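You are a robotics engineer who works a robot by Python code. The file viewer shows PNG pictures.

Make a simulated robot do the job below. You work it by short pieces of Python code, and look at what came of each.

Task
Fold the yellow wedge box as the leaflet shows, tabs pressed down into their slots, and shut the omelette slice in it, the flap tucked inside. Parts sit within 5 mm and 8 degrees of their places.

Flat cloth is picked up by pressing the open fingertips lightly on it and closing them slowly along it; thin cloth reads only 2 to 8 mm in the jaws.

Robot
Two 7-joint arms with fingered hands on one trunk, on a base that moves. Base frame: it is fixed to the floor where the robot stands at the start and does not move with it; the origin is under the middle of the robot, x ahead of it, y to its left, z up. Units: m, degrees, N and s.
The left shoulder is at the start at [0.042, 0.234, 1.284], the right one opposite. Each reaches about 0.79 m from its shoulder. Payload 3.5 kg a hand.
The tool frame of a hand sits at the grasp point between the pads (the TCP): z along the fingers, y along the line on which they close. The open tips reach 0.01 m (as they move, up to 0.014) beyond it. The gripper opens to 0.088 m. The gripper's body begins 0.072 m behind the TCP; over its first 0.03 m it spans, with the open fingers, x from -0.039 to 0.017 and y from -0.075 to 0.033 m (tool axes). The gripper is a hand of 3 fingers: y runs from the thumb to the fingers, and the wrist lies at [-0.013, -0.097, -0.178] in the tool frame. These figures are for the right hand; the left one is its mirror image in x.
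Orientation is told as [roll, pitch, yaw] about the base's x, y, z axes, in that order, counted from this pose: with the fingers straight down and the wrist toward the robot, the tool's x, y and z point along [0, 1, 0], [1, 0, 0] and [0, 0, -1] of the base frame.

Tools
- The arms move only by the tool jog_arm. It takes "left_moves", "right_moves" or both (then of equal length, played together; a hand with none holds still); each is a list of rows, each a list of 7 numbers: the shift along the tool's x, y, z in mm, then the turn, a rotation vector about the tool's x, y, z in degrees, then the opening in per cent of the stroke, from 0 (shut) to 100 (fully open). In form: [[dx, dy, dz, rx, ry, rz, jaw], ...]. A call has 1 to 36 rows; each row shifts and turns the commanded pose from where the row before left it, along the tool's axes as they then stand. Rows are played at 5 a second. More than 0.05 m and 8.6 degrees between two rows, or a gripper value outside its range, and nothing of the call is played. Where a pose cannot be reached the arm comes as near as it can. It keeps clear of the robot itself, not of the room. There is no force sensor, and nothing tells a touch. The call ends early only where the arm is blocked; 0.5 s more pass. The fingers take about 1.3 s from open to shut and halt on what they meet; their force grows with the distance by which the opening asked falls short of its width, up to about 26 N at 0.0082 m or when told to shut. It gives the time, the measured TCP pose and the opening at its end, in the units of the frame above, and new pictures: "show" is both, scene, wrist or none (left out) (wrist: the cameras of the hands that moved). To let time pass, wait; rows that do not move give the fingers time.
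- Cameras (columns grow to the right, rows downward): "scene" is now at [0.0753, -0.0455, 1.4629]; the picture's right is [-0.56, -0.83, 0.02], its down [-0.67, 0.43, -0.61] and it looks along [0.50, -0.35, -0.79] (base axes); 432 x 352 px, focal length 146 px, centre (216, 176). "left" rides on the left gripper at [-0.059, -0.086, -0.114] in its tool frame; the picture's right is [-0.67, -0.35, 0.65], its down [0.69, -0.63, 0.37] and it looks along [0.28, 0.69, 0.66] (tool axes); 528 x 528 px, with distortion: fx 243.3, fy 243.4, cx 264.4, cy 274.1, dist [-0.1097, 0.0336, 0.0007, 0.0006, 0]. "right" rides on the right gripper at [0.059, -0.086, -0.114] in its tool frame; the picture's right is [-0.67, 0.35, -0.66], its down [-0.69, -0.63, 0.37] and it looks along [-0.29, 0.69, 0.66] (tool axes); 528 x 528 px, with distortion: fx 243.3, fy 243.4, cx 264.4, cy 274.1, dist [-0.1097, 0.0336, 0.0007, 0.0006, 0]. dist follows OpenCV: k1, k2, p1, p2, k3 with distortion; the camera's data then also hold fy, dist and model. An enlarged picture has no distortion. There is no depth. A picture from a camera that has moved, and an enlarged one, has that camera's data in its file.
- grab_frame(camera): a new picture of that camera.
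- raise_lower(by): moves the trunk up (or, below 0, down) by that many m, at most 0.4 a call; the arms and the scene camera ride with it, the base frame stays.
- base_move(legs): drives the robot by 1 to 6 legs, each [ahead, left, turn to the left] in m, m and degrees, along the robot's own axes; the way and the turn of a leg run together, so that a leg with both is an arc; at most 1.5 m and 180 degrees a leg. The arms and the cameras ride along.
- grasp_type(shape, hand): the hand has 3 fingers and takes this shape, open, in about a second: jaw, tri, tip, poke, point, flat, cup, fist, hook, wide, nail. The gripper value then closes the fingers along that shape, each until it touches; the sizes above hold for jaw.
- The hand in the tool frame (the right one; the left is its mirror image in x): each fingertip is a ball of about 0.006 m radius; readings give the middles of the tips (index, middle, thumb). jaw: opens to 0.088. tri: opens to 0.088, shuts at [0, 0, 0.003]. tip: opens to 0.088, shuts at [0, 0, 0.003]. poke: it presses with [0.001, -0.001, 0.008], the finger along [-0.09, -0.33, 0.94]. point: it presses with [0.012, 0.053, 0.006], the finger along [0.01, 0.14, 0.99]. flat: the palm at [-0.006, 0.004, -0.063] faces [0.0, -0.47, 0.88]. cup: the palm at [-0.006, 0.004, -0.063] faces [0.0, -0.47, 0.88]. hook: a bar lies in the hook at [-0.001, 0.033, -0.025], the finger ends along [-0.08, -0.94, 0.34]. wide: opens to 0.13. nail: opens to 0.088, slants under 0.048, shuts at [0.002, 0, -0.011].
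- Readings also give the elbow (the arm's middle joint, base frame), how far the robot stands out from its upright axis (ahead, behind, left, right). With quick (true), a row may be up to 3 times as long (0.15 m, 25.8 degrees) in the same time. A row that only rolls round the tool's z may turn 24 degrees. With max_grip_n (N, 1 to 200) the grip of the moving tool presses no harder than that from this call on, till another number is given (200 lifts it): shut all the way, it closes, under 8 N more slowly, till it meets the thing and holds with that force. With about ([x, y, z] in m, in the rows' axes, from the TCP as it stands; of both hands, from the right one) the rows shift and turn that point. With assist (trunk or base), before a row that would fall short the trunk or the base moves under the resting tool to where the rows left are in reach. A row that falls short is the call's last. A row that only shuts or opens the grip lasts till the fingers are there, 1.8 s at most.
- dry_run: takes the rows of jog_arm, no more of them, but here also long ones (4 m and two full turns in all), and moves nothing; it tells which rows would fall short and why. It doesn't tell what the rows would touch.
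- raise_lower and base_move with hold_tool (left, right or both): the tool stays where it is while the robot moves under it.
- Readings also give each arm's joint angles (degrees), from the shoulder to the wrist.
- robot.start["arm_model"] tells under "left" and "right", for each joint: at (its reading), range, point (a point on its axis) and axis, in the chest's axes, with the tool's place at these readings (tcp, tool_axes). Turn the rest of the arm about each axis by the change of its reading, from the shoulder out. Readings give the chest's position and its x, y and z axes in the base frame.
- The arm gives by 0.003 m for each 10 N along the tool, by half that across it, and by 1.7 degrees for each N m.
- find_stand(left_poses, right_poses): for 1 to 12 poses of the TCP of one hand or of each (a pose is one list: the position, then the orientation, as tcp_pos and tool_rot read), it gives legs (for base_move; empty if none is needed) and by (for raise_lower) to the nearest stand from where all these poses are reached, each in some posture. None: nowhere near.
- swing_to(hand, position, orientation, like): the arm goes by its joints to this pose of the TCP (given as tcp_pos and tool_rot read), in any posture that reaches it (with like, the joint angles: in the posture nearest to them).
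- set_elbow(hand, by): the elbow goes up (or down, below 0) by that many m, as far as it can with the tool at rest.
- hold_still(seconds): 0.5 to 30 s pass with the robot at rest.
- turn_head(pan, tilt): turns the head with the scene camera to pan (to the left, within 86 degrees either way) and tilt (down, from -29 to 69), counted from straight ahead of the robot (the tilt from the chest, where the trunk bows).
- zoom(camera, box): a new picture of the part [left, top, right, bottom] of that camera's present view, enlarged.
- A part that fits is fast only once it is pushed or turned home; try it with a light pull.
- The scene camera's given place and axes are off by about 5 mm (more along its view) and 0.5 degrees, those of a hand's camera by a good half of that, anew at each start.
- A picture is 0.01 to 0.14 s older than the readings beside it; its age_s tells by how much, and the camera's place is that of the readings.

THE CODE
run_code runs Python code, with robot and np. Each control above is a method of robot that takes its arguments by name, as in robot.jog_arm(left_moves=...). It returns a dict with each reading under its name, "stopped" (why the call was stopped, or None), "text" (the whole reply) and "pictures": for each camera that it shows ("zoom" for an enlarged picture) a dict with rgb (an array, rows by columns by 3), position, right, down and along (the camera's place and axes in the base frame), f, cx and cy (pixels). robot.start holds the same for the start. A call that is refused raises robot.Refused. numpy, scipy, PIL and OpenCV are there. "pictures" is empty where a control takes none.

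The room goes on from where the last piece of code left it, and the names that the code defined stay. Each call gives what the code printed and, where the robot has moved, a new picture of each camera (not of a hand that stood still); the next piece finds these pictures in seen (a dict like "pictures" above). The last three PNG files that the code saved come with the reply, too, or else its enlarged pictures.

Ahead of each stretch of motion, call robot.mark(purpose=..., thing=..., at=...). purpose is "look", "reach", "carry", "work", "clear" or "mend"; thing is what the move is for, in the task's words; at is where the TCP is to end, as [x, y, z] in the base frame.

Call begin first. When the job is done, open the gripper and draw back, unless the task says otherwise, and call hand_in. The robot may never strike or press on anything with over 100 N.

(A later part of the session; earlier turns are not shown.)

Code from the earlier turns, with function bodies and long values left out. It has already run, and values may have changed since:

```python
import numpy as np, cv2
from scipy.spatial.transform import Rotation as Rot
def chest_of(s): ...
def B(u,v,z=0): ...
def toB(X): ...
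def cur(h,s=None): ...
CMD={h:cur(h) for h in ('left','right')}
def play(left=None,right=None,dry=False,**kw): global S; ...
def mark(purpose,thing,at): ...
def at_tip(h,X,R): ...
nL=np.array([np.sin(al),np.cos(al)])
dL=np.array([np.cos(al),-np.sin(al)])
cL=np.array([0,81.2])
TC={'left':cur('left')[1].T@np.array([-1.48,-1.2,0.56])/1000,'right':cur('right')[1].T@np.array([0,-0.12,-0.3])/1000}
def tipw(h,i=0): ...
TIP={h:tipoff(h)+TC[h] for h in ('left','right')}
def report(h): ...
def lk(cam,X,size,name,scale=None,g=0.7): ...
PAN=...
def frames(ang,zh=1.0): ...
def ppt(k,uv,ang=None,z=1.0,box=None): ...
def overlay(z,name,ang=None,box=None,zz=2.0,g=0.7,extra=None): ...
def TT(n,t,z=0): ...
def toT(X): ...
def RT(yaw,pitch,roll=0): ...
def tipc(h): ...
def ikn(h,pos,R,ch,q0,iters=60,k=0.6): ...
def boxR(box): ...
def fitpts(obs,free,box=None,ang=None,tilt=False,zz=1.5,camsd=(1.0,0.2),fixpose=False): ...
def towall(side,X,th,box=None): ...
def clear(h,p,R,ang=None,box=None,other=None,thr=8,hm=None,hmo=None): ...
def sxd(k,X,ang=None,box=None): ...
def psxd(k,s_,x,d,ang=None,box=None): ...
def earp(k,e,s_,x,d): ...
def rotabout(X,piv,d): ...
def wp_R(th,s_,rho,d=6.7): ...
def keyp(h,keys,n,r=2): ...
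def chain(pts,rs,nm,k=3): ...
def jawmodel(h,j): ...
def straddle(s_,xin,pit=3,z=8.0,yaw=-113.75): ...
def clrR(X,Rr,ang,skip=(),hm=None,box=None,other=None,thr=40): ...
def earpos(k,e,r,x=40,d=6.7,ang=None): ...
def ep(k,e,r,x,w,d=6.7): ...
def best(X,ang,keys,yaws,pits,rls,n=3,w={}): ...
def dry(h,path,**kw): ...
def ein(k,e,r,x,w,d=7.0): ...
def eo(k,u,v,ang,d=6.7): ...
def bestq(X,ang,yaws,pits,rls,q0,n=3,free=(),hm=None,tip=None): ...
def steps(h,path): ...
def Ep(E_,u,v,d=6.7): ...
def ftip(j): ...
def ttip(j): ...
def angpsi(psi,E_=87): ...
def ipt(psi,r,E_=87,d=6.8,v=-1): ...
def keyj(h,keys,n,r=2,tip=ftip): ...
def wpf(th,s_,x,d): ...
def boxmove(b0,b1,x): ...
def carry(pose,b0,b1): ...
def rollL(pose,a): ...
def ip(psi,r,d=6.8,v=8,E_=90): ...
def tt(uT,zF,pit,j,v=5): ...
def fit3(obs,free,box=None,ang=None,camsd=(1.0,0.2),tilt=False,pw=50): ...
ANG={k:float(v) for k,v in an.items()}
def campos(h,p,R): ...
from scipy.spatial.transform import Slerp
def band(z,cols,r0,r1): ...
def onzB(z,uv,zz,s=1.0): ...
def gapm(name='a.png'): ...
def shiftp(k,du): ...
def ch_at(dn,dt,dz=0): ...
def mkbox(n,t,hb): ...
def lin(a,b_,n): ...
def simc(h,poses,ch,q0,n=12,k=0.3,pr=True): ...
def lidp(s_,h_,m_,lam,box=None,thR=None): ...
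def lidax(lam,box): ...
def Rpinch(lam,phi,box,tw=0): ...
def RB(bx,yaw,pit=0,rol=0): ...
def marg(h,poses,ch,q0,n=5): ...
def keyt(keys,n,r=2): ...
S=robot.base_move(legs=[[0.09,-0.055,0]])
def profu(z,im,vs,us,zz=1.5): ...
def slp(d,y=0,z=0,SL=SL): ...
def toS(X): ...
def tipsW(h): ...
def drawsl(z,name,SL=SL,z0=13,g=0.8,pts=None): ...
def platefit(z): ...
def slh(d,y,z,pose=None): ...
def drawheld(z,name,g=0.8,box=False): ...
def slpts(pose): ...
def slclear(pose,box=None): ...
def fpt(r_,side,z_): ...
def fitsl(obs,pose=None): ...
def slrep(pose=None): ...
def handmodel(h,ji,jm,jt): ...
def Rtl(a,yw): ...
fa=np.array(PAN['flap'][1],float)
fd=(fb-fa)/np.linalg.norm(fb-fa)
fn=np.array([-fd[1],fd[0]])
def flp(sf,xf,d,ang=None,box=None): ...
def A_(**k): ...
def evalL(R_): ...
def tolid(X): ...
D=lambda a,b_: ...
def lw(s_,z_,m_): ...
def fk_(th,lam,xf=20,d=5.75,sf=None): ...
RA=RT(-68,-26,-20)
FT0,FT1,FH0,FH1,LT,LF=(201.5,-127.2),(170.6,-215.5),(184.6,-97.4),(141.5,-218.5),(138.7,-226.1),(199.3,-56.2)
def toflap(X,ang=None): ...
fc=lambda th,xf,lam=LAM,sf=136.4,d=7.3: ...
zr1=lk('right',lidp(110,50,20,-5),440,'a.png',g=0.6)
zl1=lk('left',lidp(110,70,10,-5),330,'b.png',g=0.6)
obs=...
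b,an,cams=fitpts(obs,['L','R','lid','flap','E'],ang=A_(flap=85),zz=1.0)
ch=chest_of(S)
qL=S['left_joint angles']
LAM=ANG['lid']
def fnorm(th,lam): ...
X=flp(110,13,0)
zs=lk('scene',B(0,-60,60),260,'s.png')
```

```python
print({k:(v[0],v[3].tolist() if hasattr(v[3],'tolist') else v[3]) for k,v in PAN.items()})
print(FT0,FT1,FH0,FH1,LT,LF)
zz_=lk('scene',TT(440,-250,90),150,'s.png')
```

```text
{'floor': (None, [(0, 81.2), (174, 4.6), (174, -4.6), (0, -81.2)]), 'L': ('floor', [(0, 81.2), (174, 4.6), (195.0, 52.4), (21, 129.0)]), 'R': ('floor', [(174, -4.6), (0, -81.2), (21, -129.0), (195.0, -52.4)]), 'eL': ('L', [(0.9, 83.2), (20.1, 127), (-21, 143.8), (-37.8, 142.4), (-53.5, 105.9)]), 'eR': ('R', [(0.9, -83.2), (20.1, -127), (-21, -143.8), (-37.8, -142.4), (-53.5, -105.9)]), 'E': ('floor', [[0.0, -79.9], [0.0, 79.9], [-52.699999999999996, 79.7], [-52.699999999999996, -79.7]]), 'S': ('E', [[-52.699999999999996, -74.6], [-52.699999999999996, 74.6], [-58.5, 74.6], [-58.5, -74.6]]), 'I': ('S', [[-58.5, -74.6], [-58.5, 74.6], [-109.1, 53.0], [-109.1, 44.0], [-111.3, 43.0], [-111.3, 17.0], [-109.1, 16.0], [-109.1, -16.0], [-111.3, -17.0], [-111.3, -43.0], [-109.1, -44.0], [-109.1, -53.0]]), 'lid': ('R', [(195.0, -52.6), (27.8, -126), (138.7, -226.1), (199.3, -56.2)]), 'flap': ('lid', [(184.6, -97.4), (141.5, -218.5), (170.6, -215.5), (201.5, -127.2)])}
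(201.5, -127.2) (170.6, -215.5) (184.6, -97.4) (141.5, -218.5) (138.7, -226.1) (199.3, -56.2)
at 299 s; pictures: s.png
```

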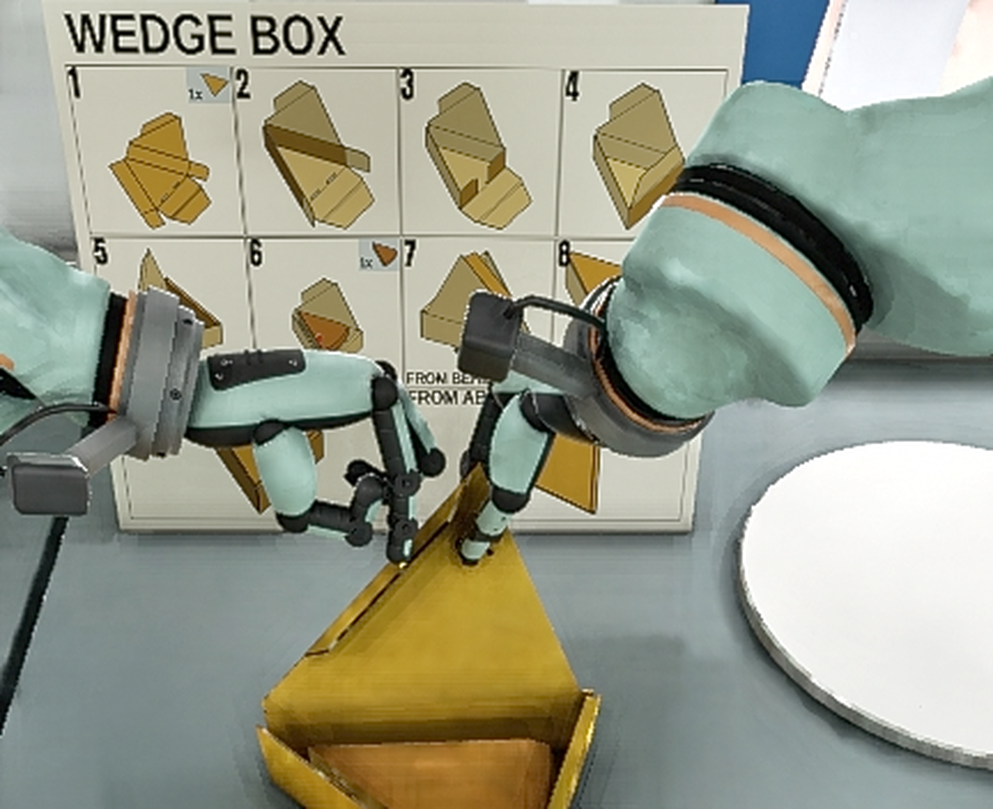

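```python
np.set_printoptions(suppress=True,precision=2)
print('tip real',toflap(tipw('left')),'cmd',toflap(tipc('left')),'TIP',TIP,TC)
def infl(v,ang): 
    X=flp(100,10,0,ang); return (toflap(X+np.array(v)*0.001,ang)-toflap(X,ang))
fax=np.array([0.09,-0.33,0.94])
for nm,R_ in [('RA',RA),('a',RT(-85,-62,0)),('b',RT(-100,-60,0)),('c',RT(-80,-50,-20)),('d',RT(-90,-55,-10)),('e',RT(-75,-55,-20))]:
    print(nm)
    for th in (60,84,102):
        a=A_(flap=th); print('   ',th,'axis',infl(R_@fax,a),'x',infl(R_[:,0],a),'y',infl(R_[:,1],a))
for th in (55,60,84,102):
    a=A_(flap=th); print(th,toT(flp(128,18,7.3,a)), 'normal T',toT(flp(128,18,8.3,a))-toT(flp(128,18,7.3,a)))
print([tolid(t).round(1) for t in tipsW('right')],[toflap(t).round(1) for t in tipsW('right')],[toflap(t,A_(flap=102)).round(1) for t in tipsW('right')])
```

```text
tip real [129.93  28.36   9.26] cmd [136.21  21.31   1.76] TIP {'left': array([-0., -0.,  0.]), 'right': array([ 0., -0.,  0.])} {'left': array([-0., -0.,  0.]), 'right': array([-0., -0.,  0.])}
RA
    60 axis [-0.6  -0.39 -0.7 ] x [-0.19 -0.85  0.5 ] y [ 0.94 -0.3  -0.16]
    84 axis [-0.6  -0.07 -0.8 ] x [-0.19 -0.98  0.11] y [ 0.94 -0.21 -0.27]
    102 axis [-0.6   0.18 -0.78] x [-0.19 -0.96 -0.2 ] y [ 0.94 -0.12 -0.33]
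a
    60 axis [-0.05 -0.68 -0.73] x [ 0.13 -0.79  0.6 ] y [0.95 0.27 0.14]
    84 axis [-0.05 -0.33 -0.94] x [ 0.13 -0.96  0.23] y [0.95 0.19 0.24]
    102 axis [-0.05 -0.02 -1.  ] x [ 0.13 -0.99 -0.08] y [0.95 0.1  0.28]
b
    60 axis [-0.1  -0.55 -0.83] x [ 0.3  -0.86  0.42] y [0.93 0.36 0.05]
    84 axis [-0.1  -0.16 -0.98] x [ 0.3  -0.95  0.04] y [0.93 0.31 0.19]
    102 axis [-0.1   0.15 -0.98] x [ 0.3  -0.92 -0.26] y [0.93 0.23 0.27]
c
    60 axis [-0.28 -0.45 -0.85] x [ 0.09 -0.93  0.36] y [0.99 0.1  0.01]
    84 axis [-0.28 -0.07 -0.96] x [ 0.09 -0.99 -0.05] y [0.99 0.09 0.05]
    102 axis [-0.28  0.23 -0.93] x [ 0.09 -0.93 -0.36] y [0.99 0.07 0.08]
d
    60 axis [-0.2  -0.51 -0.83] x [ 0.21 -0.9   0.39] y [0.97 0.24 0.02]
    84 axis [-0.2  -0.13 -0.97] x [ 0.21 -0.98 -0.01] y [0.97 0.21 0.11]
    102 axis [-0.2   0.18 -0.96] x [ 0.21 -0.93 -0.31] y [0.97 0.17 0.17]
e
    60 axis [-0.18 -0.5  -0.85] x [ 0.06 -0.91  0.42] y [0.99 0.12 0.11]
    84 axis [-0.18 -0.12 -0.98] x [ 0.06 -1.    0.01] y [0.99 0.07 0.15]
    102 axis [-0.18  0.19 -0.97] x [ 0.06 -0.95 -0.29] y [0.99 0.02 0.16]
55 [ 219.61 -184.37  162.7 ] normal T [0.61 0.65 0.45]
60 [ 218.19 -185.2   162.29] normal T [0.55 0.68 0.49]
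84 [ 212.7  -190.17  159.07] normal T [0.17 0.74 0.65]
102 [ 210.39 -194.56  155.55] normal T [-0.14  0.7   0.7 ]
[array([ 77.8, 148.6, -22.3]), array([ 61.2, 144.4, -20.4]), array([ 72.8, 149.4, -12.9])] [array([146. ,  -5. , -19.5]), array([154.1,  -5.5, -34.6]), array([148.7,   3.8, -24.7])] [array([146. ,   1.2, -20.1]), array([154.1,   5.4, -34.6]), array([148.7,  11.2, -22.3])]
at 299 s; pictures: none, as the robot has not moved
```

```python
RB=RT(-88,-60,-5)
for th in (60,84,102):
    a=A_(flap=th); print('   ',th,'axis',infl(RB@fax,a))
X0=tipc('left')
keys=[(0,X0,CMD['left'][1]),(0.3,flp(131,16,9,A_(flap=66)),Slerp([0,1],Rot.from_matrix(np.array([CMD['left'][1],RB])))(0.2).as_matrix()),
      (0.75,flp(128,17,13,A_(flap=54)),Slerp([0,1],Rot.from_matrix(np.array([CMD['left'][1],RB])))(0.85).as_matrix()),(1,flp(128,18,7.3,A_(flap=58)),RB)]
p1,_=keyp('left',keys,12)
print(steps('left',p1)); print(dry('left',p1))
ch=chest_of(S)
simc('left',[CMD['left']]+[p[:2] for p in p1[2::3]],ch,S['left_joint angles'],n=4)
hmr=jawmodel('right',0)
for p,th in zip(p1[2::3],(70,56,56,58)):
    print(clear('left',p[0],p[1],A_(flap=th),other=cur('right'),hmo=hmr))
for th in (70,84,102):
    p=at_tip('left',flp(128,18,7.3,A_(flap=th)),RB); print(th,clear('left',p[0],p[1],A_(flap=th),other=cur('right'),hmo=hmr), clear('right',*cur('right'),A_(flap=th),hm=hmr))
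```

```text
60 axis [-0.1  -0.59 -0.8 ]
    84 axis [-0.1  -0.22 -0.97]
    102 axis [-0.1   0.09 -0.99]
(np.float64(5.5), np.float64(5.3))
every row is in reach
      [ 105.   56. -101.   84.   -2.   43.   88.] min margin 42 err 0.0 min|j6| 41 elbow [ 20. 164. 352.]
      [ 94.  56. -90.  81.  -1.  51.  72.] min margin 49 err 0.0 min|j6| 45 elbow [ 18. 179. 307.]
      [ 85.  53. -81.  75.  -0.  62.  55.] min margin 60 err 0.0 min|j6| 53 elbow [ 17. 178. 262.]
      [ 82.  52. -78.  75.  -1.  65.  50.] min margin 67 err 0.0 min|j6| 63 elbow [ 16. 176. 248.]
{'ball-flap': -0.6, 'nail-flap': -1.4, 'index-flap': 2.7, 'nail-other itip': 24.3}
{'ball-flap': 3.6, 'nail-flap': 4.1, 'index-flap': 6.6, 'nail-other itip': 29.2}
{'ball-flap': 6.1, 'nail-flap': 7.1}
{'ball-flap': 0.2, 'nail-flap': 1.3, 'index-flap': 3.4}
70 {'ball-flap': 0.2, 'nail-flap': 1.2, 'index-flap': 4.0, 'nail-other thumb': 29.7} {'itip-lid': -2.8, 'index-lid': -0.3, 'mtip-lid': -1.9, 'middle-lid': 0.9, 'ttip-lid': 1.5, 'thumb-lid': 5.3}
84 {'ball-flap': 0.2, 'nail-flap': 1.3, 'index-flap': 4.5, 'nail-other thumb': 26.6} {'itip-lid': -2.8, 'index-lid': -0.3, 'mtip-lid': -1.9, 'middle-lid': 0.9, 'ttip-lid': 1.5, 'thumb-lid': 5.3}
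102 {'ball-flap': 0.4, 'nail-flap': 1.7, 'index-flap': 4.8, 'nail-other thumb': 22.3} {'itip-lid': -2.8, 'index-lid': -0.3, 'mtip-lid': -1.9, 'middle-lid': 0.9, 'ttip-lid': 1.5, 'thumb-lid': 5.3, 'thumb-flap': 6.1}
at 299 s; pictures: scene
```

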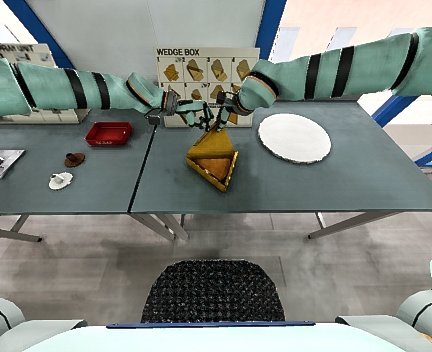

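```python
mark('mend','tuck flap',p1[-1][0])
play(left=p1)
print(toflap(tipw('left'),A_(flap=58)))
X=flp(120,13,0)
zl=lk('left',X,200,'l.png')
zr=lk('right',X,200,'r.png')
overlay(zr,'o.png',A_(flap=58),zz=1.0)
report('right')
```

```text
t=302.5 left: tcpB [111.3 -43.5 166.9] err [-0.7  2.6  0.8] roterr [0.2 0.1 0.2] tipB [110.2 -42.1 164.9] tips [[-1.4, 0.5, 1.3], [8.5, -3.6, -40.8], [-5.7, -3.0, -33.9]] open 0.0
    q [82.5, 52.9, -79.4, 76.5, 0.9, 64.2, 50.0] elbow [0.3284, 0.1141, 1.0542]
[129.09  20.69   7.9 ]
t=302.5 right: tcpB [ 72.5 -68.8 150. ] err [-1.2  0.6  5.8] roterr [ 0.5 -0.1  0.1] tipB [ 80.2 -70.2 148.2] tips [[5.4, 4.8, 3.3], [-10.0, 4.0, 2.8], [0.1, -4.1, 2.4]] open 0.0
    q [119.3, 52.0, -103.6, 99.2, -106.8, 44.0, -109.5] elbow [0.1817, -0.5997, 1.2091]
at 302 s; pictures: scene, left, l.png, r.png, o.png
```

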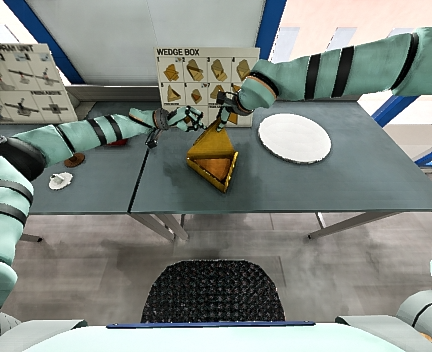

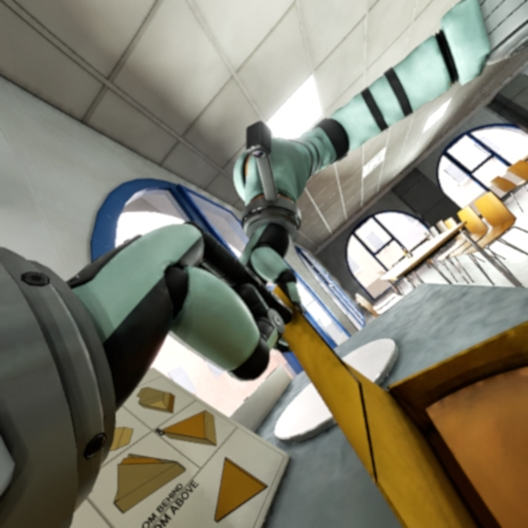

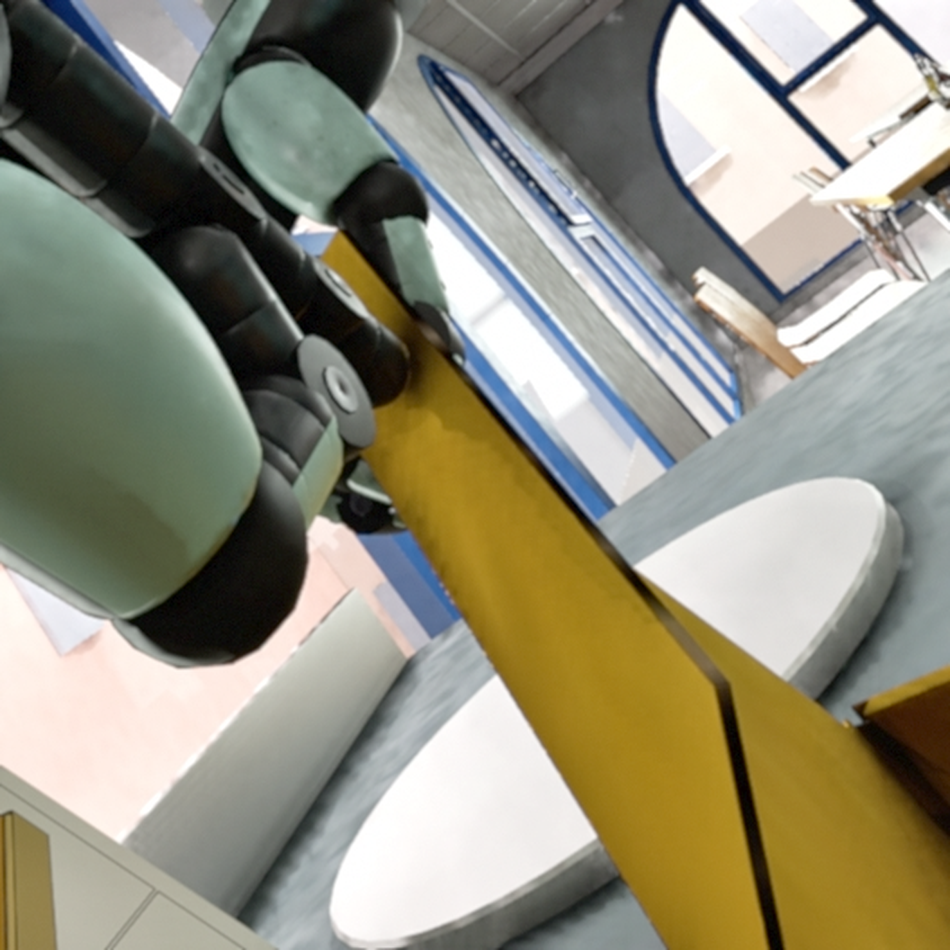

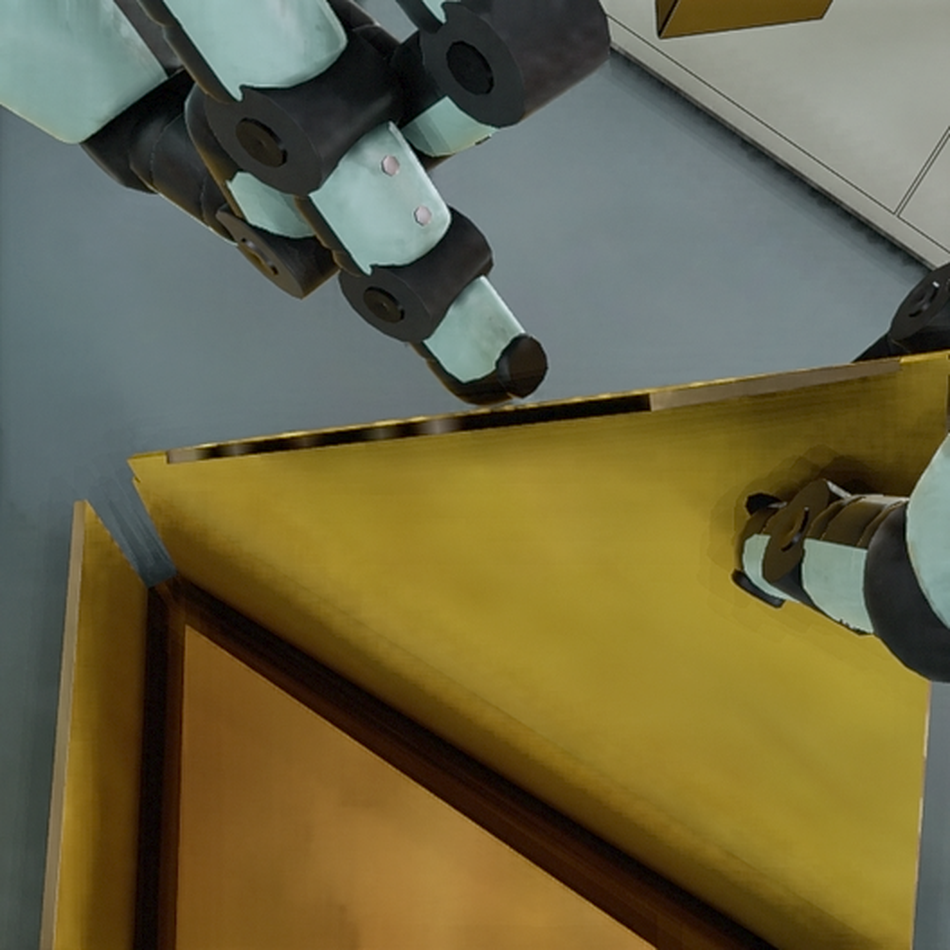

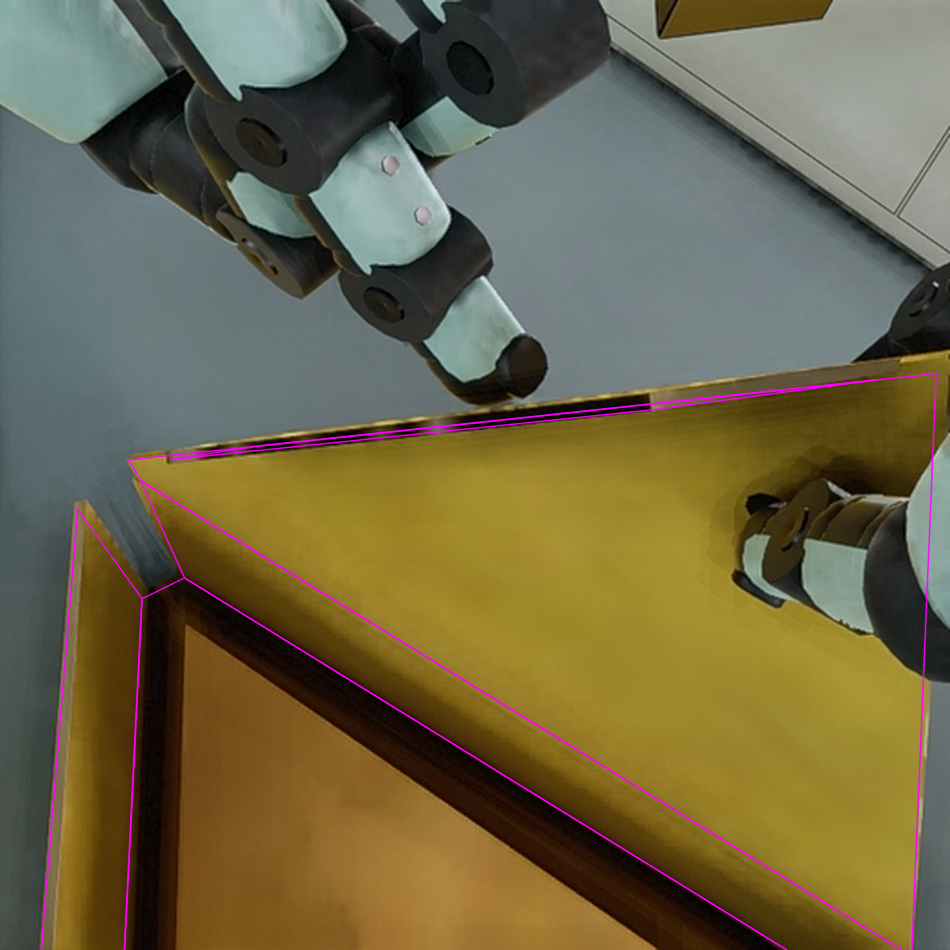

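```python
e=tipw('left')-tipc('left'); print(e*1000)
keys=[(0,tipc('left'),RB)]+[((i+1)/4,flp(128,19,7.3,A_(flap=th))-e*min(1,(i+1)/2),RB) for i,th in enumerate((68,79,90,101))]
p2,_=keyp('left',keys,8)
print(steps('left',p2))
mark('work','tuck flap',p2[-1][0])
play(left=p2)
print(toflap(tipw('left'),A_(flap=100)))
X=flp(120,13,0)
zl=lk('left',X,200,'l.png')
zr=lk('right',X,200,'r.png')
overlay(zr,'o.png',A_(flap=100),zz=1.0)
report('right')
```

```text
[-1.45  0.84  2.45]
(np.float64(3.0), np.float64(0.0))
t=304.2 left: tcpB [ 99.9 -38.8 159. ] err [0.  3.4 2. ] roterr [0.2 0.  0.2] tipB [ 96.6 -36.9 156. ] tips [[-2.5, 0.6, 3.5], [8.5, -3.6, -40.8], [-5.7, -3.0, -33.9]] open 0.0
    q [81.5, 52.2, -79.1, 78.0, 1.5, 62.1, 49.4] elbow [0.3265, 0.1135, 1.0478]
[128.49  21.04   6.63]
t=304.2 right: tcpB [ 72.5 -68.5 150. ] err [-1.3  0.9  5.8] roterr [ 0.5 -0.1  0.1] tipB [ 80.1 -69.9 148.2] tips [[5.4, 4.8, 3.3], [-10.0, 4.0, 2.8], [-0.3, -4.3, 1.9]] open 0.0
    q [119.3, 52.0, -103.6, 99.2, -106.8, 44.0, -109.5] elbow [0.1817, -0.5997, 1.2091]
at 304 s; pictures: scene, left, l.png, r.png, o.png
```

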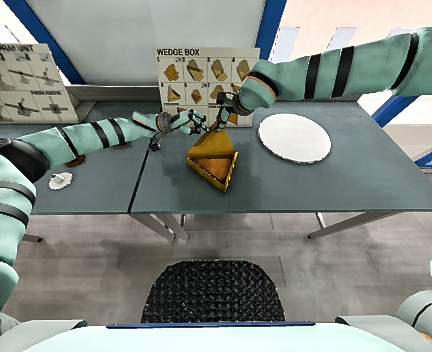

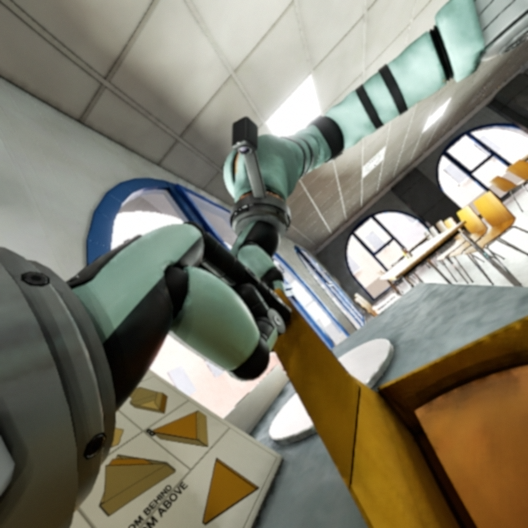

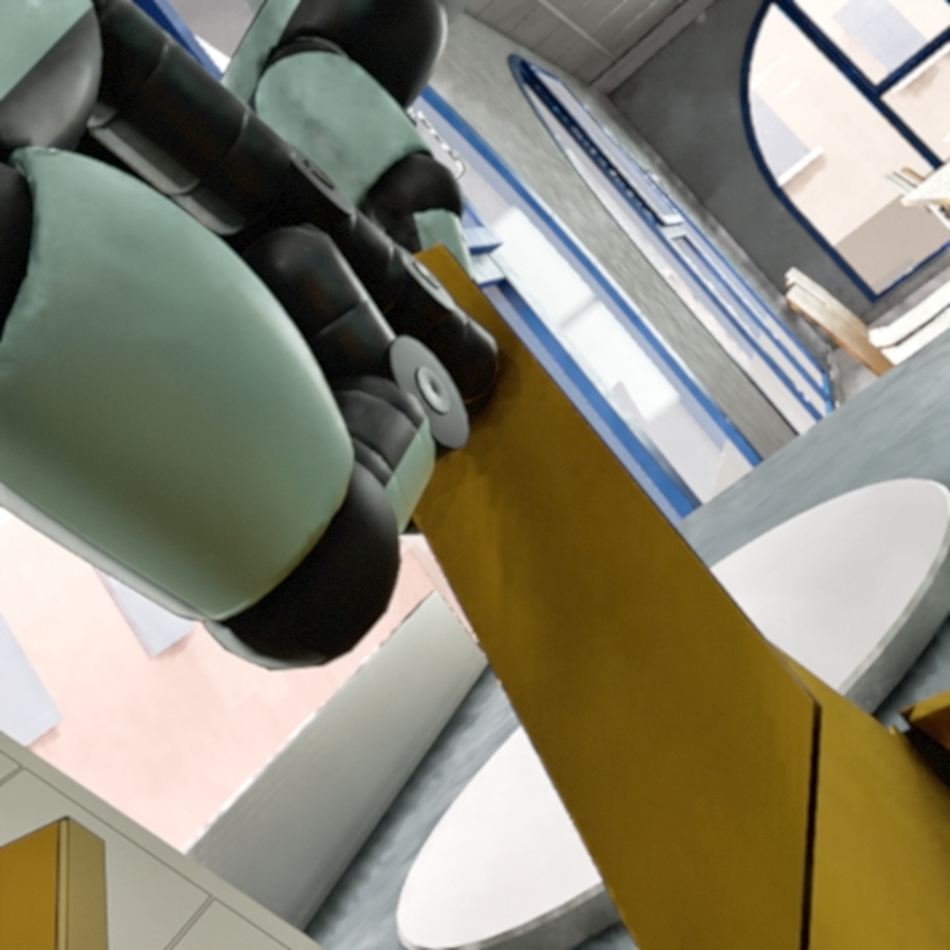

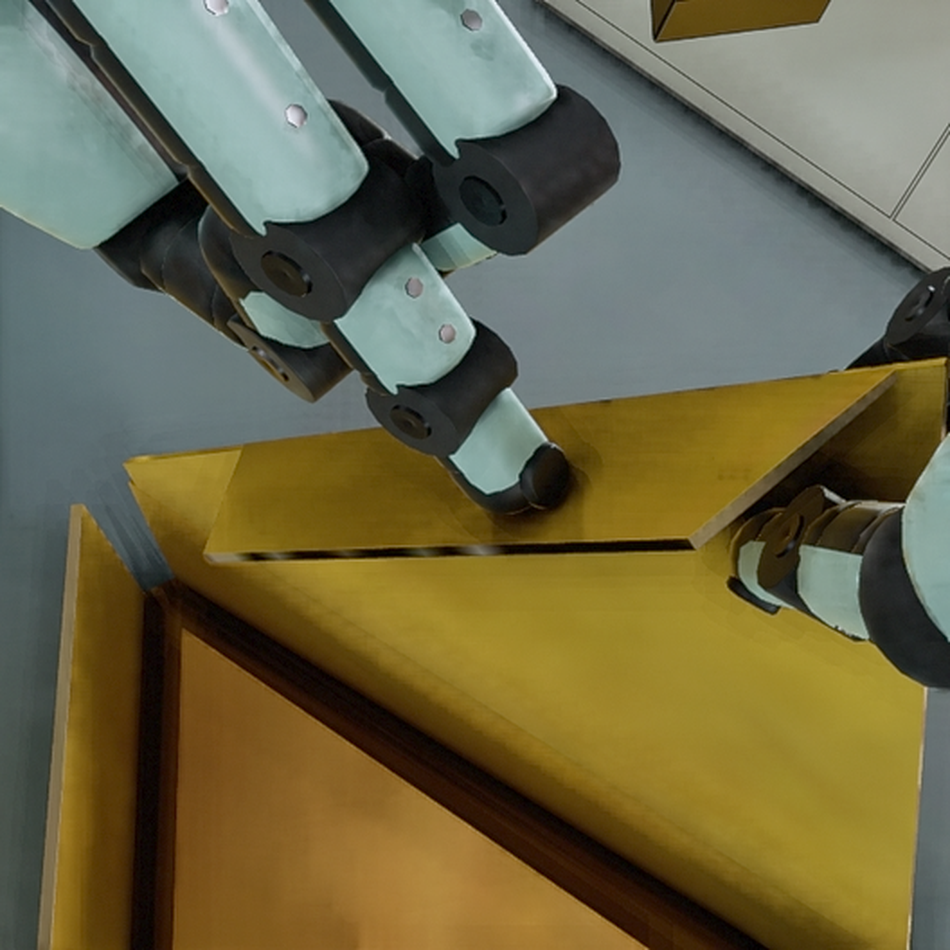

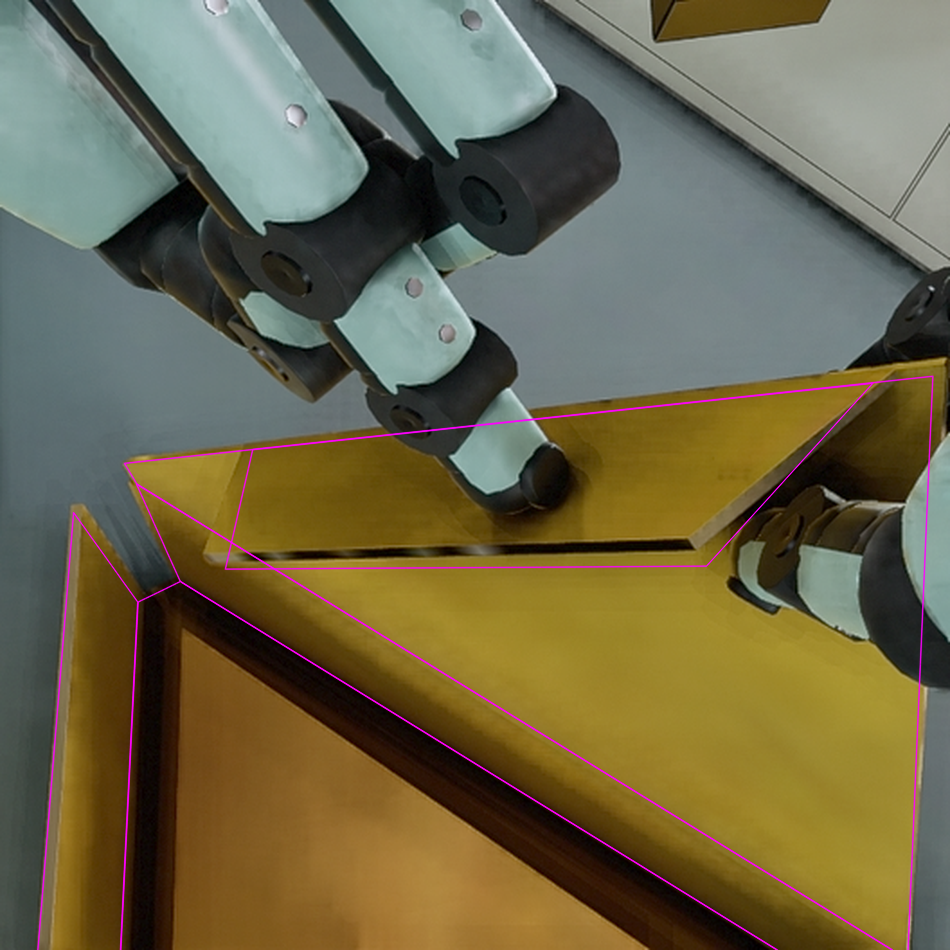

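```python
obs=[(zr,(78,506),'L',(195,52.4)),(zr,(128,462),'lid',LF),(zr,(243,446),'flap',FH0),(zr,(205,558),'flap',FT0),(zr,(692,545),'flap',FT1),(zr,(893,372),'flap',FH1),(zr,(945,362),'lid',LT),
     (zl,(816,706),'flap',FT0),(zl,(443,245),'flap',FT1)]
b,an,cams=fitpts(obs,['lid','flap','L'],ang=A_(flap=100),zz=1.0)
zs=lk('scene',B(70,-20,60),170,'s.png')
overlay(zs,'o.png',an,box=b,zz=1.0)
overlay(zl,'o2.png',an,box=b,zz=1.0)
```

```text
T [ 146.8 -278.4    0. ] hd 73.1 tilt [0 0] {'lid': (np.float64(-7.1), np.float64(3.5)), 'flap': (np.float64(90.9), np.float64(4.4)), 'L': (np.float64(89.8), np.float64(1.7))} res [1.  0.9 1.6 1.  0.5 1.9 1.  0.5 0.4]
at 304 s; pictures: s.png, o.png, o2.png
```

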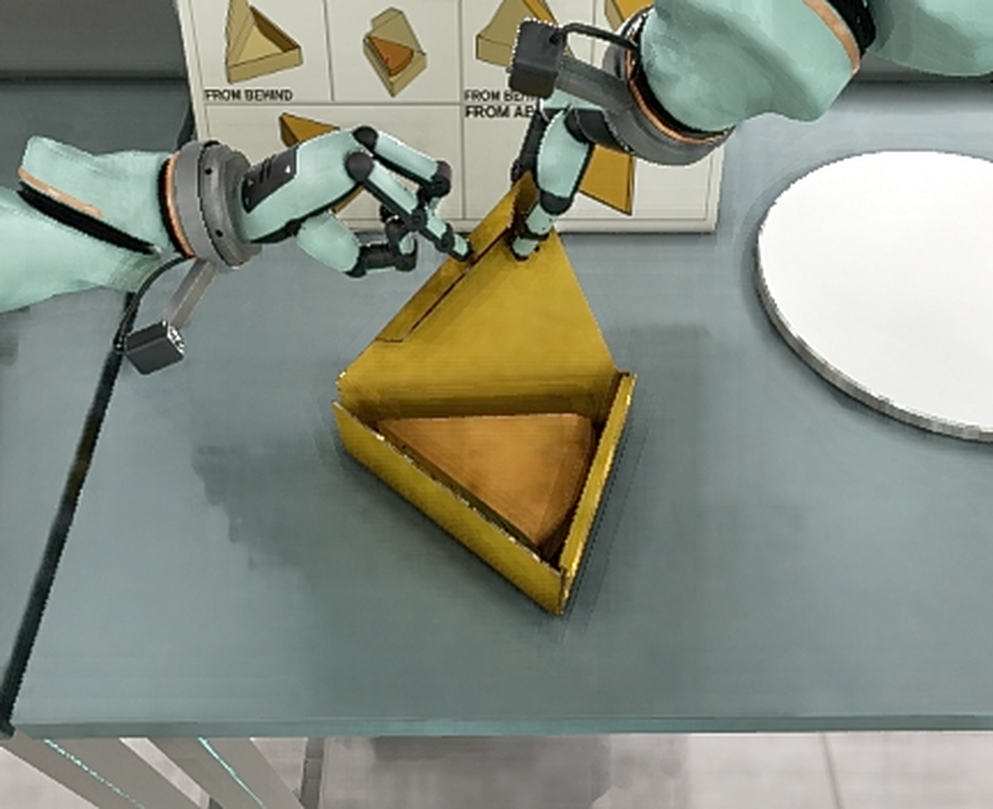

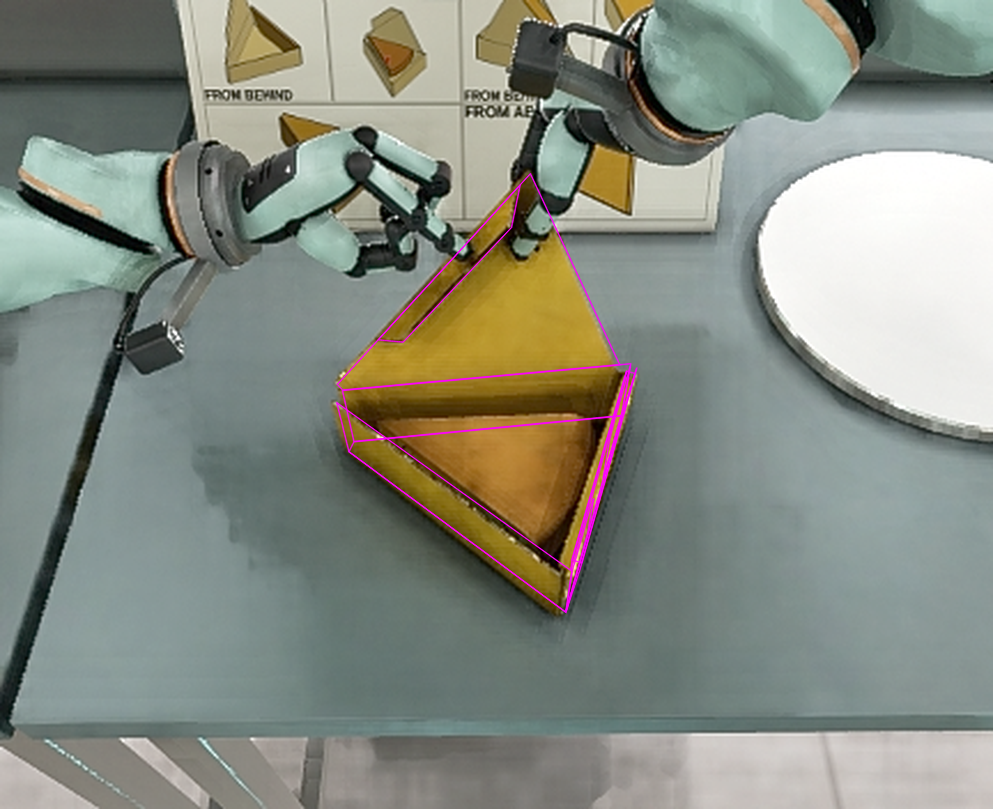

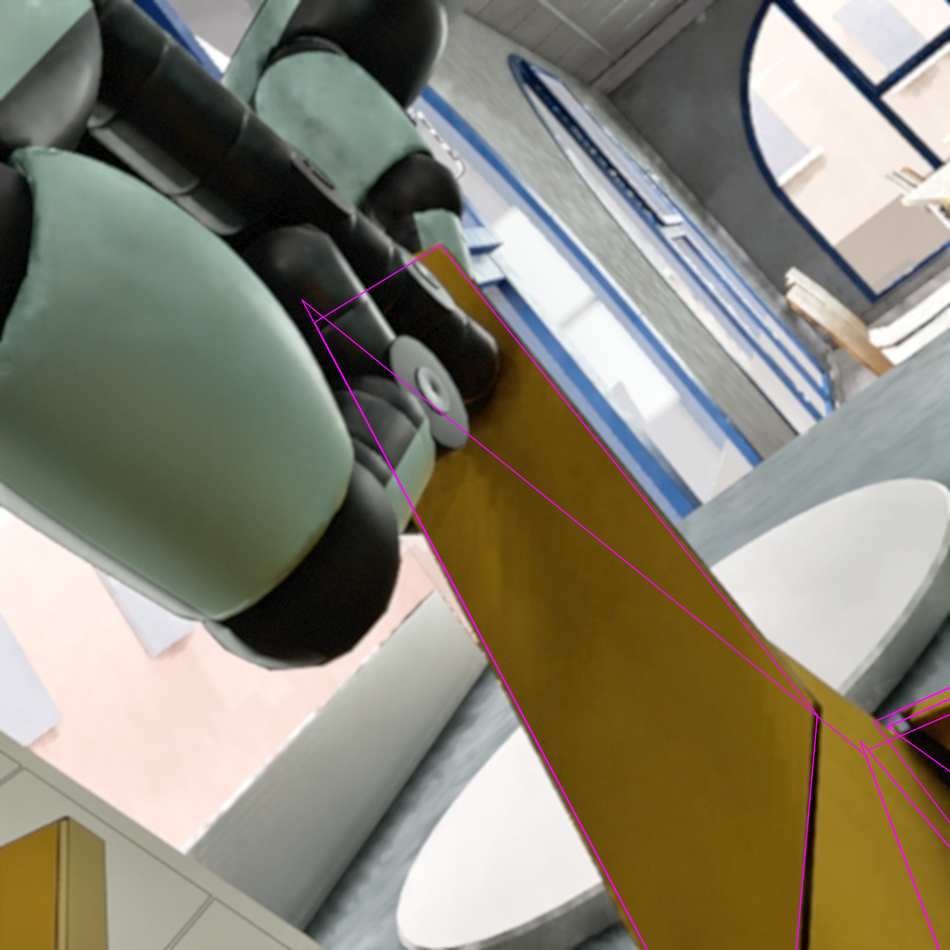

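```python
obs2=obs+[(zs,(560,614),'L',(0,81.2)),(zs,(334,404),'L',(195,52.4)),(zs,(338,384),'lid',LF),(zs,(400,342),'flap',FT0),(zs,(635,376),'E',(-52.7,-79.7)),(zs,(345,450),'L',(174,4.6))]
b,an,cams=fitpts(obs2,['lid','flap','L','R'],ang=A_(flap=95),zz=1.0)
for c,z in zip(cams,(zr,zl,zs)): print((c['position']-z['position'])*1000)
cams[0]['s']=1.8
overlay(cams[0],'o.png',an,box=b,zz=1.0)
print(fa,fd,fn,cL,dL,nL)
```

```text
T [ 144.6 -277.     0. ] hd 71.9 tilt [0 0] {'lid': (np.float64(-9.7), np.float64(1.8)), 'flap': (np.float64(91.2), np.float64(2.0)), 'L': (np.float64(88.8), np.float64(1.3)), 'R': (np.float64(89.8), np.float64(1.3))} res [0.3 0.7 1.8 1.1 0.7 1.8 1.1 0.5 0.5 0.8 1.  1.6 0.5 2.9 1.4]
[-0.43 -0.32 -1.22]
[ 0.34  0.23 -0.04]
[-0.09 -0.06  0.25]
[199.3 -56.2] [-0.34 -0.94] [ 0.94 -0.34] [ 0.  81.2] [ 0.92 -0.4 ] [0.4  0.92]
at 304 s; pictures: o.png
```

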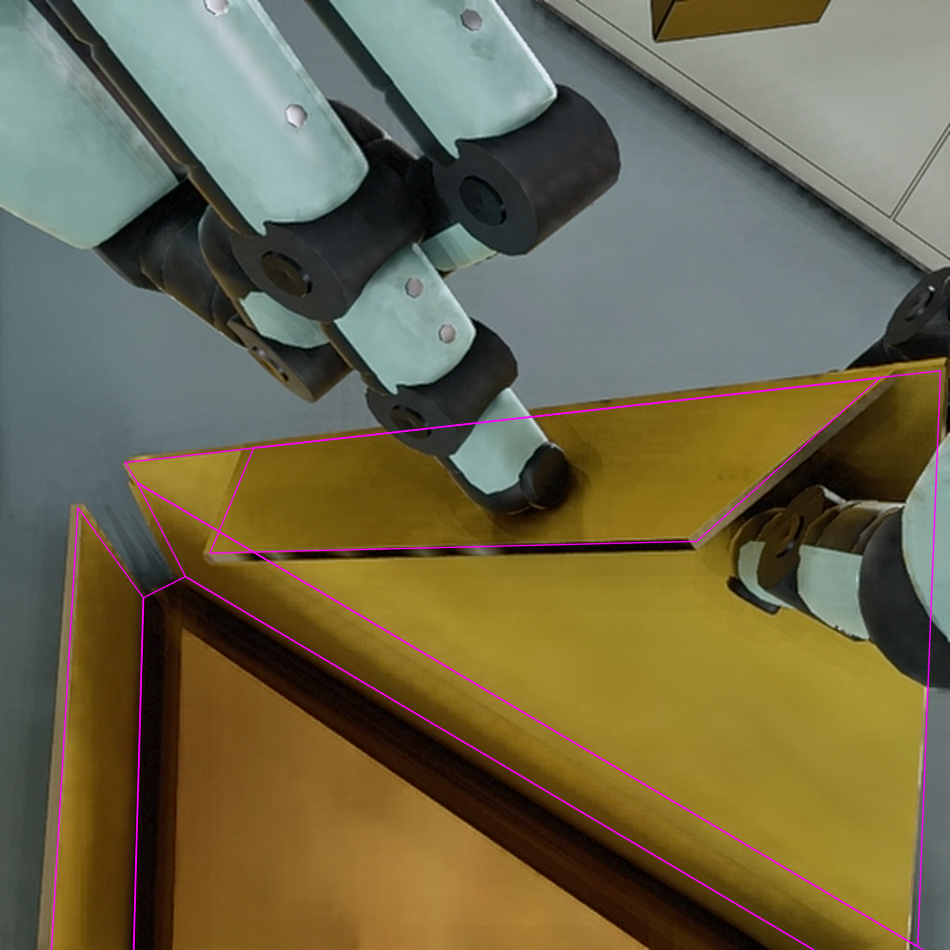

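```python
BOX=b; ANG.update(lid=-8,flap=64,L=89,R=89.5)
def lido(sf,a,d,lam,box=None):
    "point d mm off the lid's mid-plane on the outer side; a mm inward from the flap crease"
    return ppt('lid',fa+sf*fd-a*fn,A_(lid=lam),1-d,box)[0]
def tolido(X,lam):
    F=frames(A_(lid=lam))['lid']; Q=((X-BOX['O'])@boxR(BOX)*1000-F[1])@F[0]; return np.array([(Q[:2]-fa)@fd,-(Q[:2]-fa)@fn,1-Q[2]])
# flap corner against the left wall
def wallc(X):
    q=toB(X); return np.array([(q[:2]-cL)@dL,(q[:2]-cL)@nL,q[2]])
print('wall top',wallc(ppt('L',(195,52.4))[0]),wallc(ppt('L',(21,129))[0]))
for lam in (50,55,58,60,62,64,66,68,70,75,80,85,90):
    print(lam,[ (th,wallc(ppt('flap',FT0,A_(lid=lam,flap=th))[0]).round(1).tolist()) for th in (95,100,105,110)], 'crease',wallc(ppt('flap',FH0,A_(lid=lam))[0]).round(1),wallc(ppt('flap',FH1,A_(lid=lam))[0]).round(1))
# right hold pose
def strip_pt(v): return ppt('S',(-55.6,v),None,1.0)[0]
print(toB(strip_pt(-45)), toB(ppt('S',(-55.6,-45),None,0.0)[0]))
for roll in (12,18,24):
  for yaw in (0,8):
    Rh=RT(yaw,0,roll); j=60; Xt=strip_pt(-45)+[0,0,0.0068]; p=Xt-Rh@ttip(j); hm=jawmodel('right',j); o={}
    for lam in range(-10,96,5):
        for k,v in clear('right',p,Rh,A_(lid=lam,flap=100),hm=hm,thr=12).items():
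            if k not in o or v<o[k][0]: o[k]=(v,lam)
    print(roll,yaw,o, ikn('right',p,Rh,ch,S['right_joint angles'])[0].round(0))
```

```text
wall top [190.08   0.88  53.2 ] [-0.04  0.91 53.2 ]
50 [(95, [122.6, -3.8, 67.2]), (100, [122.5, -6.0, 66.4]), (105, [122.5, -8.1, 65.8]), (110, [122.6, -10.4, 65.3])] crease [154.7 -10.2  77.2] [ 42.7 -27.2 137.9]
55 [(95, [121.9, -3.2, 62.2]), (100, [121.8, -5.3, 61.6]), (105, [121.8, -7.5, 61.1]), (110, [122.0, -9.8, 60.8])] crease [153.2  -8.8  74.7] [ 37.5 -22.5 128.9]
58 [(95, [121.6, -2.9, 59.2]), (100, [121.5, -5.1, 58.6]), (105, [121.6, -7.3, 58.2]), (110, [121.7, -9.6, 58.0])] crease [152.4  -8.1  73.1] [ 34.7 -19.9 123.2]
60 [(95, [121.4, -2.8, 57.2]), (100, [121.4, -5.0, 56.7]), (105, [121.5, -7.2, 56.3]), (110, [121.6, -9.5, 56.2])] crease [151.9  -7.6  72. ] [ 32.9 -18.3 119.3]
62 [(95, [121.4, -2.7, 55.2]), (100, [121.4, -4.9, 54.7]), (105, [121.4, -7.2, 54.4]), (110, [121.6, -9.4, 54.3])] crease [151.5  -7.2  70.9] [ 31.3 -16.8 115.4]
64 [(95, [121.3, -2.7, 53.2]), (100, [121.3, -4.9, 52.7]), (105, [121.4, -7.2, 52.5]), (110, [121.6, -9.4, 52.5])] crease [151.   -6.8  69.7] [ 29.7 -15.4 111.3]
66 [(95, [121.4, -2.7, 51.2]), (100, [121.4, -4.9, 50.8]), (105, [121.5, -7.2, 50.6]), (110, [121.6, -9.5, 50.6])] crease [150.6  -6.4  68.6] [ 28.3 -14.1 107.2]
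68 [(95, [121.4, -2.8, 49.1]), (100, [121.5, -5.0, 48.8]), (105, [121.6, -7.3, 48.7]), (110, [121.7, -9.5, 48.8])] crease [150.3  -6.1  67.4] [ 26.9 -12.9 103.1]
70 [(95, [121.6, -2.9, 47.1]), (100, [121.6, -5.1, 46.9]), (105, [121.7, -7.4, 46.8]), (110, [121.8, -9.7, 46.9])] crease [149.9  -5.8  66.2] [ 25.7 -11.7  98.8]
75 [(95, [122.1, -3.4, 42.1]), (100, [122.2, -5.7, 42.0]), (105, [122.3, -7.9, 42.1]), (110, [122.4, -10.2, 42.3])] crease [149.2  -5.1  63.1] [23.1 -9.4 88. ]
80 [(95, [123.0, -4.2, 37.2]), (100, [123.0, -6.5, 37.2]), (105, [123.1, -8.7, 37.5]), (110, [123.2, -10.9, 37.9])] crease [148.6  -4.6  60. ] [21.2 -7.6 76.9]
85 [(95, [124.2, -5.3, 32.5]), (100, [124.2, -7.5, 32.6]), (105, [124.3, -9.8, 32.9]), (110, [124.4, -12.0, 33.5])] crease [148.3  -4.3  56.8] [20.1 -6.6 65.6]
90 [(95, [125.7, -6.6, 27.8]), (100, [125.7, -8.9, 28.1]), (105, [125.7, -11.1, 28.6]), (110, [125.8, -13.3, 29.3])] crease [148.2  -4.2  53.5] [19.7 -6.2 54.3]
[ -1.18 -45.    53.77] [ -1.26 -45.    54.76]
12 0 {'ttip-eR': (4.2, -10), 'thumb-eR': (10.5, -10), 'ttip-E': (1.2, -10), 'thumb-E': (7.1, -10), 'ttip-S': (-0.2, -10), 'thumb-S': (6.0, -10), 'ttip-I': (0.9, -10), 'thumb-I': (7.3, -10), 'thumb-lid': (4.6, 65), 'ttip-lid': (2.7, 75)} [ 112.   54. -109.  109. -142.   53.  -88.]
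12 8 {'ttip-eR': (4.2, -10), 'thumb-eR': (10.5, -10), 'ttip-E': (1.2, -10), 'thumb-E': (7.1, -10), 'ttip-S': (-0.2, -10), 'thumb-S': (6.1, -10), 'ttip-I': (0.9, -10), 'thumb-I': (7.3, -10), 'thumb-lid': (4.7, 65), 'ttip-lid': (2.7, 75)} [ 109.   56. -106.  108. -138.   48.  -98.]
18 0 {'ttip-eR': (4.2, -10), 'thumb-eR': (10.4, -10), 'ttip-E': (1.2, -10), 'thumb-E': (6.9, -10), 'ttip-S': (-0.2, -10), 'thumb-S': (5.9, -10), 'ttip-I': (0.9, -10), 'thumb-I': (7.3, -10), 'thumb-lid': (5.2, 70), 'ttip-lid': (2.7, 75)} [ 107.   58. -105.  110. -144.   49.  -86.]
18 8 {'ttip-eR': (4.2, -10), 'thumb-eR': (10.4, -10), 'ttip-E': (1.2, -10), 'thumb-E': (6.9, -10), 'ttip-S': (-0.2, -10), 'thumb-S': (5.9, -10), 'ttip-I': (0.9, -10), 'thumb-I': (7.3, -10), 'thumb-lid': (5.3, 70), 'ttip-lid': (2.7, 75)} [ 105.   59. -103.  108. -138.   43.  -96.]
24 0 {'ttip-eR': (4.2, -10), 'thumb-eR': (10.3, -10), 'ttip-E': (1.2, -10), 'thumb-E': (6.7, -10), 'ttip-S': (-0.2, -10), 'thumb-S': (5.7, -10), 'ttip-I': (0.9, -10), 'thumb-I': (7.3, -10), 'thumb-lid': (5.8, 70), 'ttip-lid': (2.7, 75)} [ 101.   61.  -99.  111. -146.   46.  -85.]
24 8 {'ttip-eR': (4.2, -10), 'thumb-eR': (10.3, -10), 'ttip-E': (1.2, -10), 'thumb-E': (6.7, -10), 'ttip-S': (-0.2, -10), 'thumb-S': (5.7, -10), 'ttip-I': (0.9, -10), 'thumb-I': (7.3, -10), 'thumb-lid': (5.9, 70), 'ttip-lid': (2.7, 75)} [ 101.   61.  -99.  108. -137.   37.  -95.]
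at 304 s; pictures: none, as the robot has not moved
```

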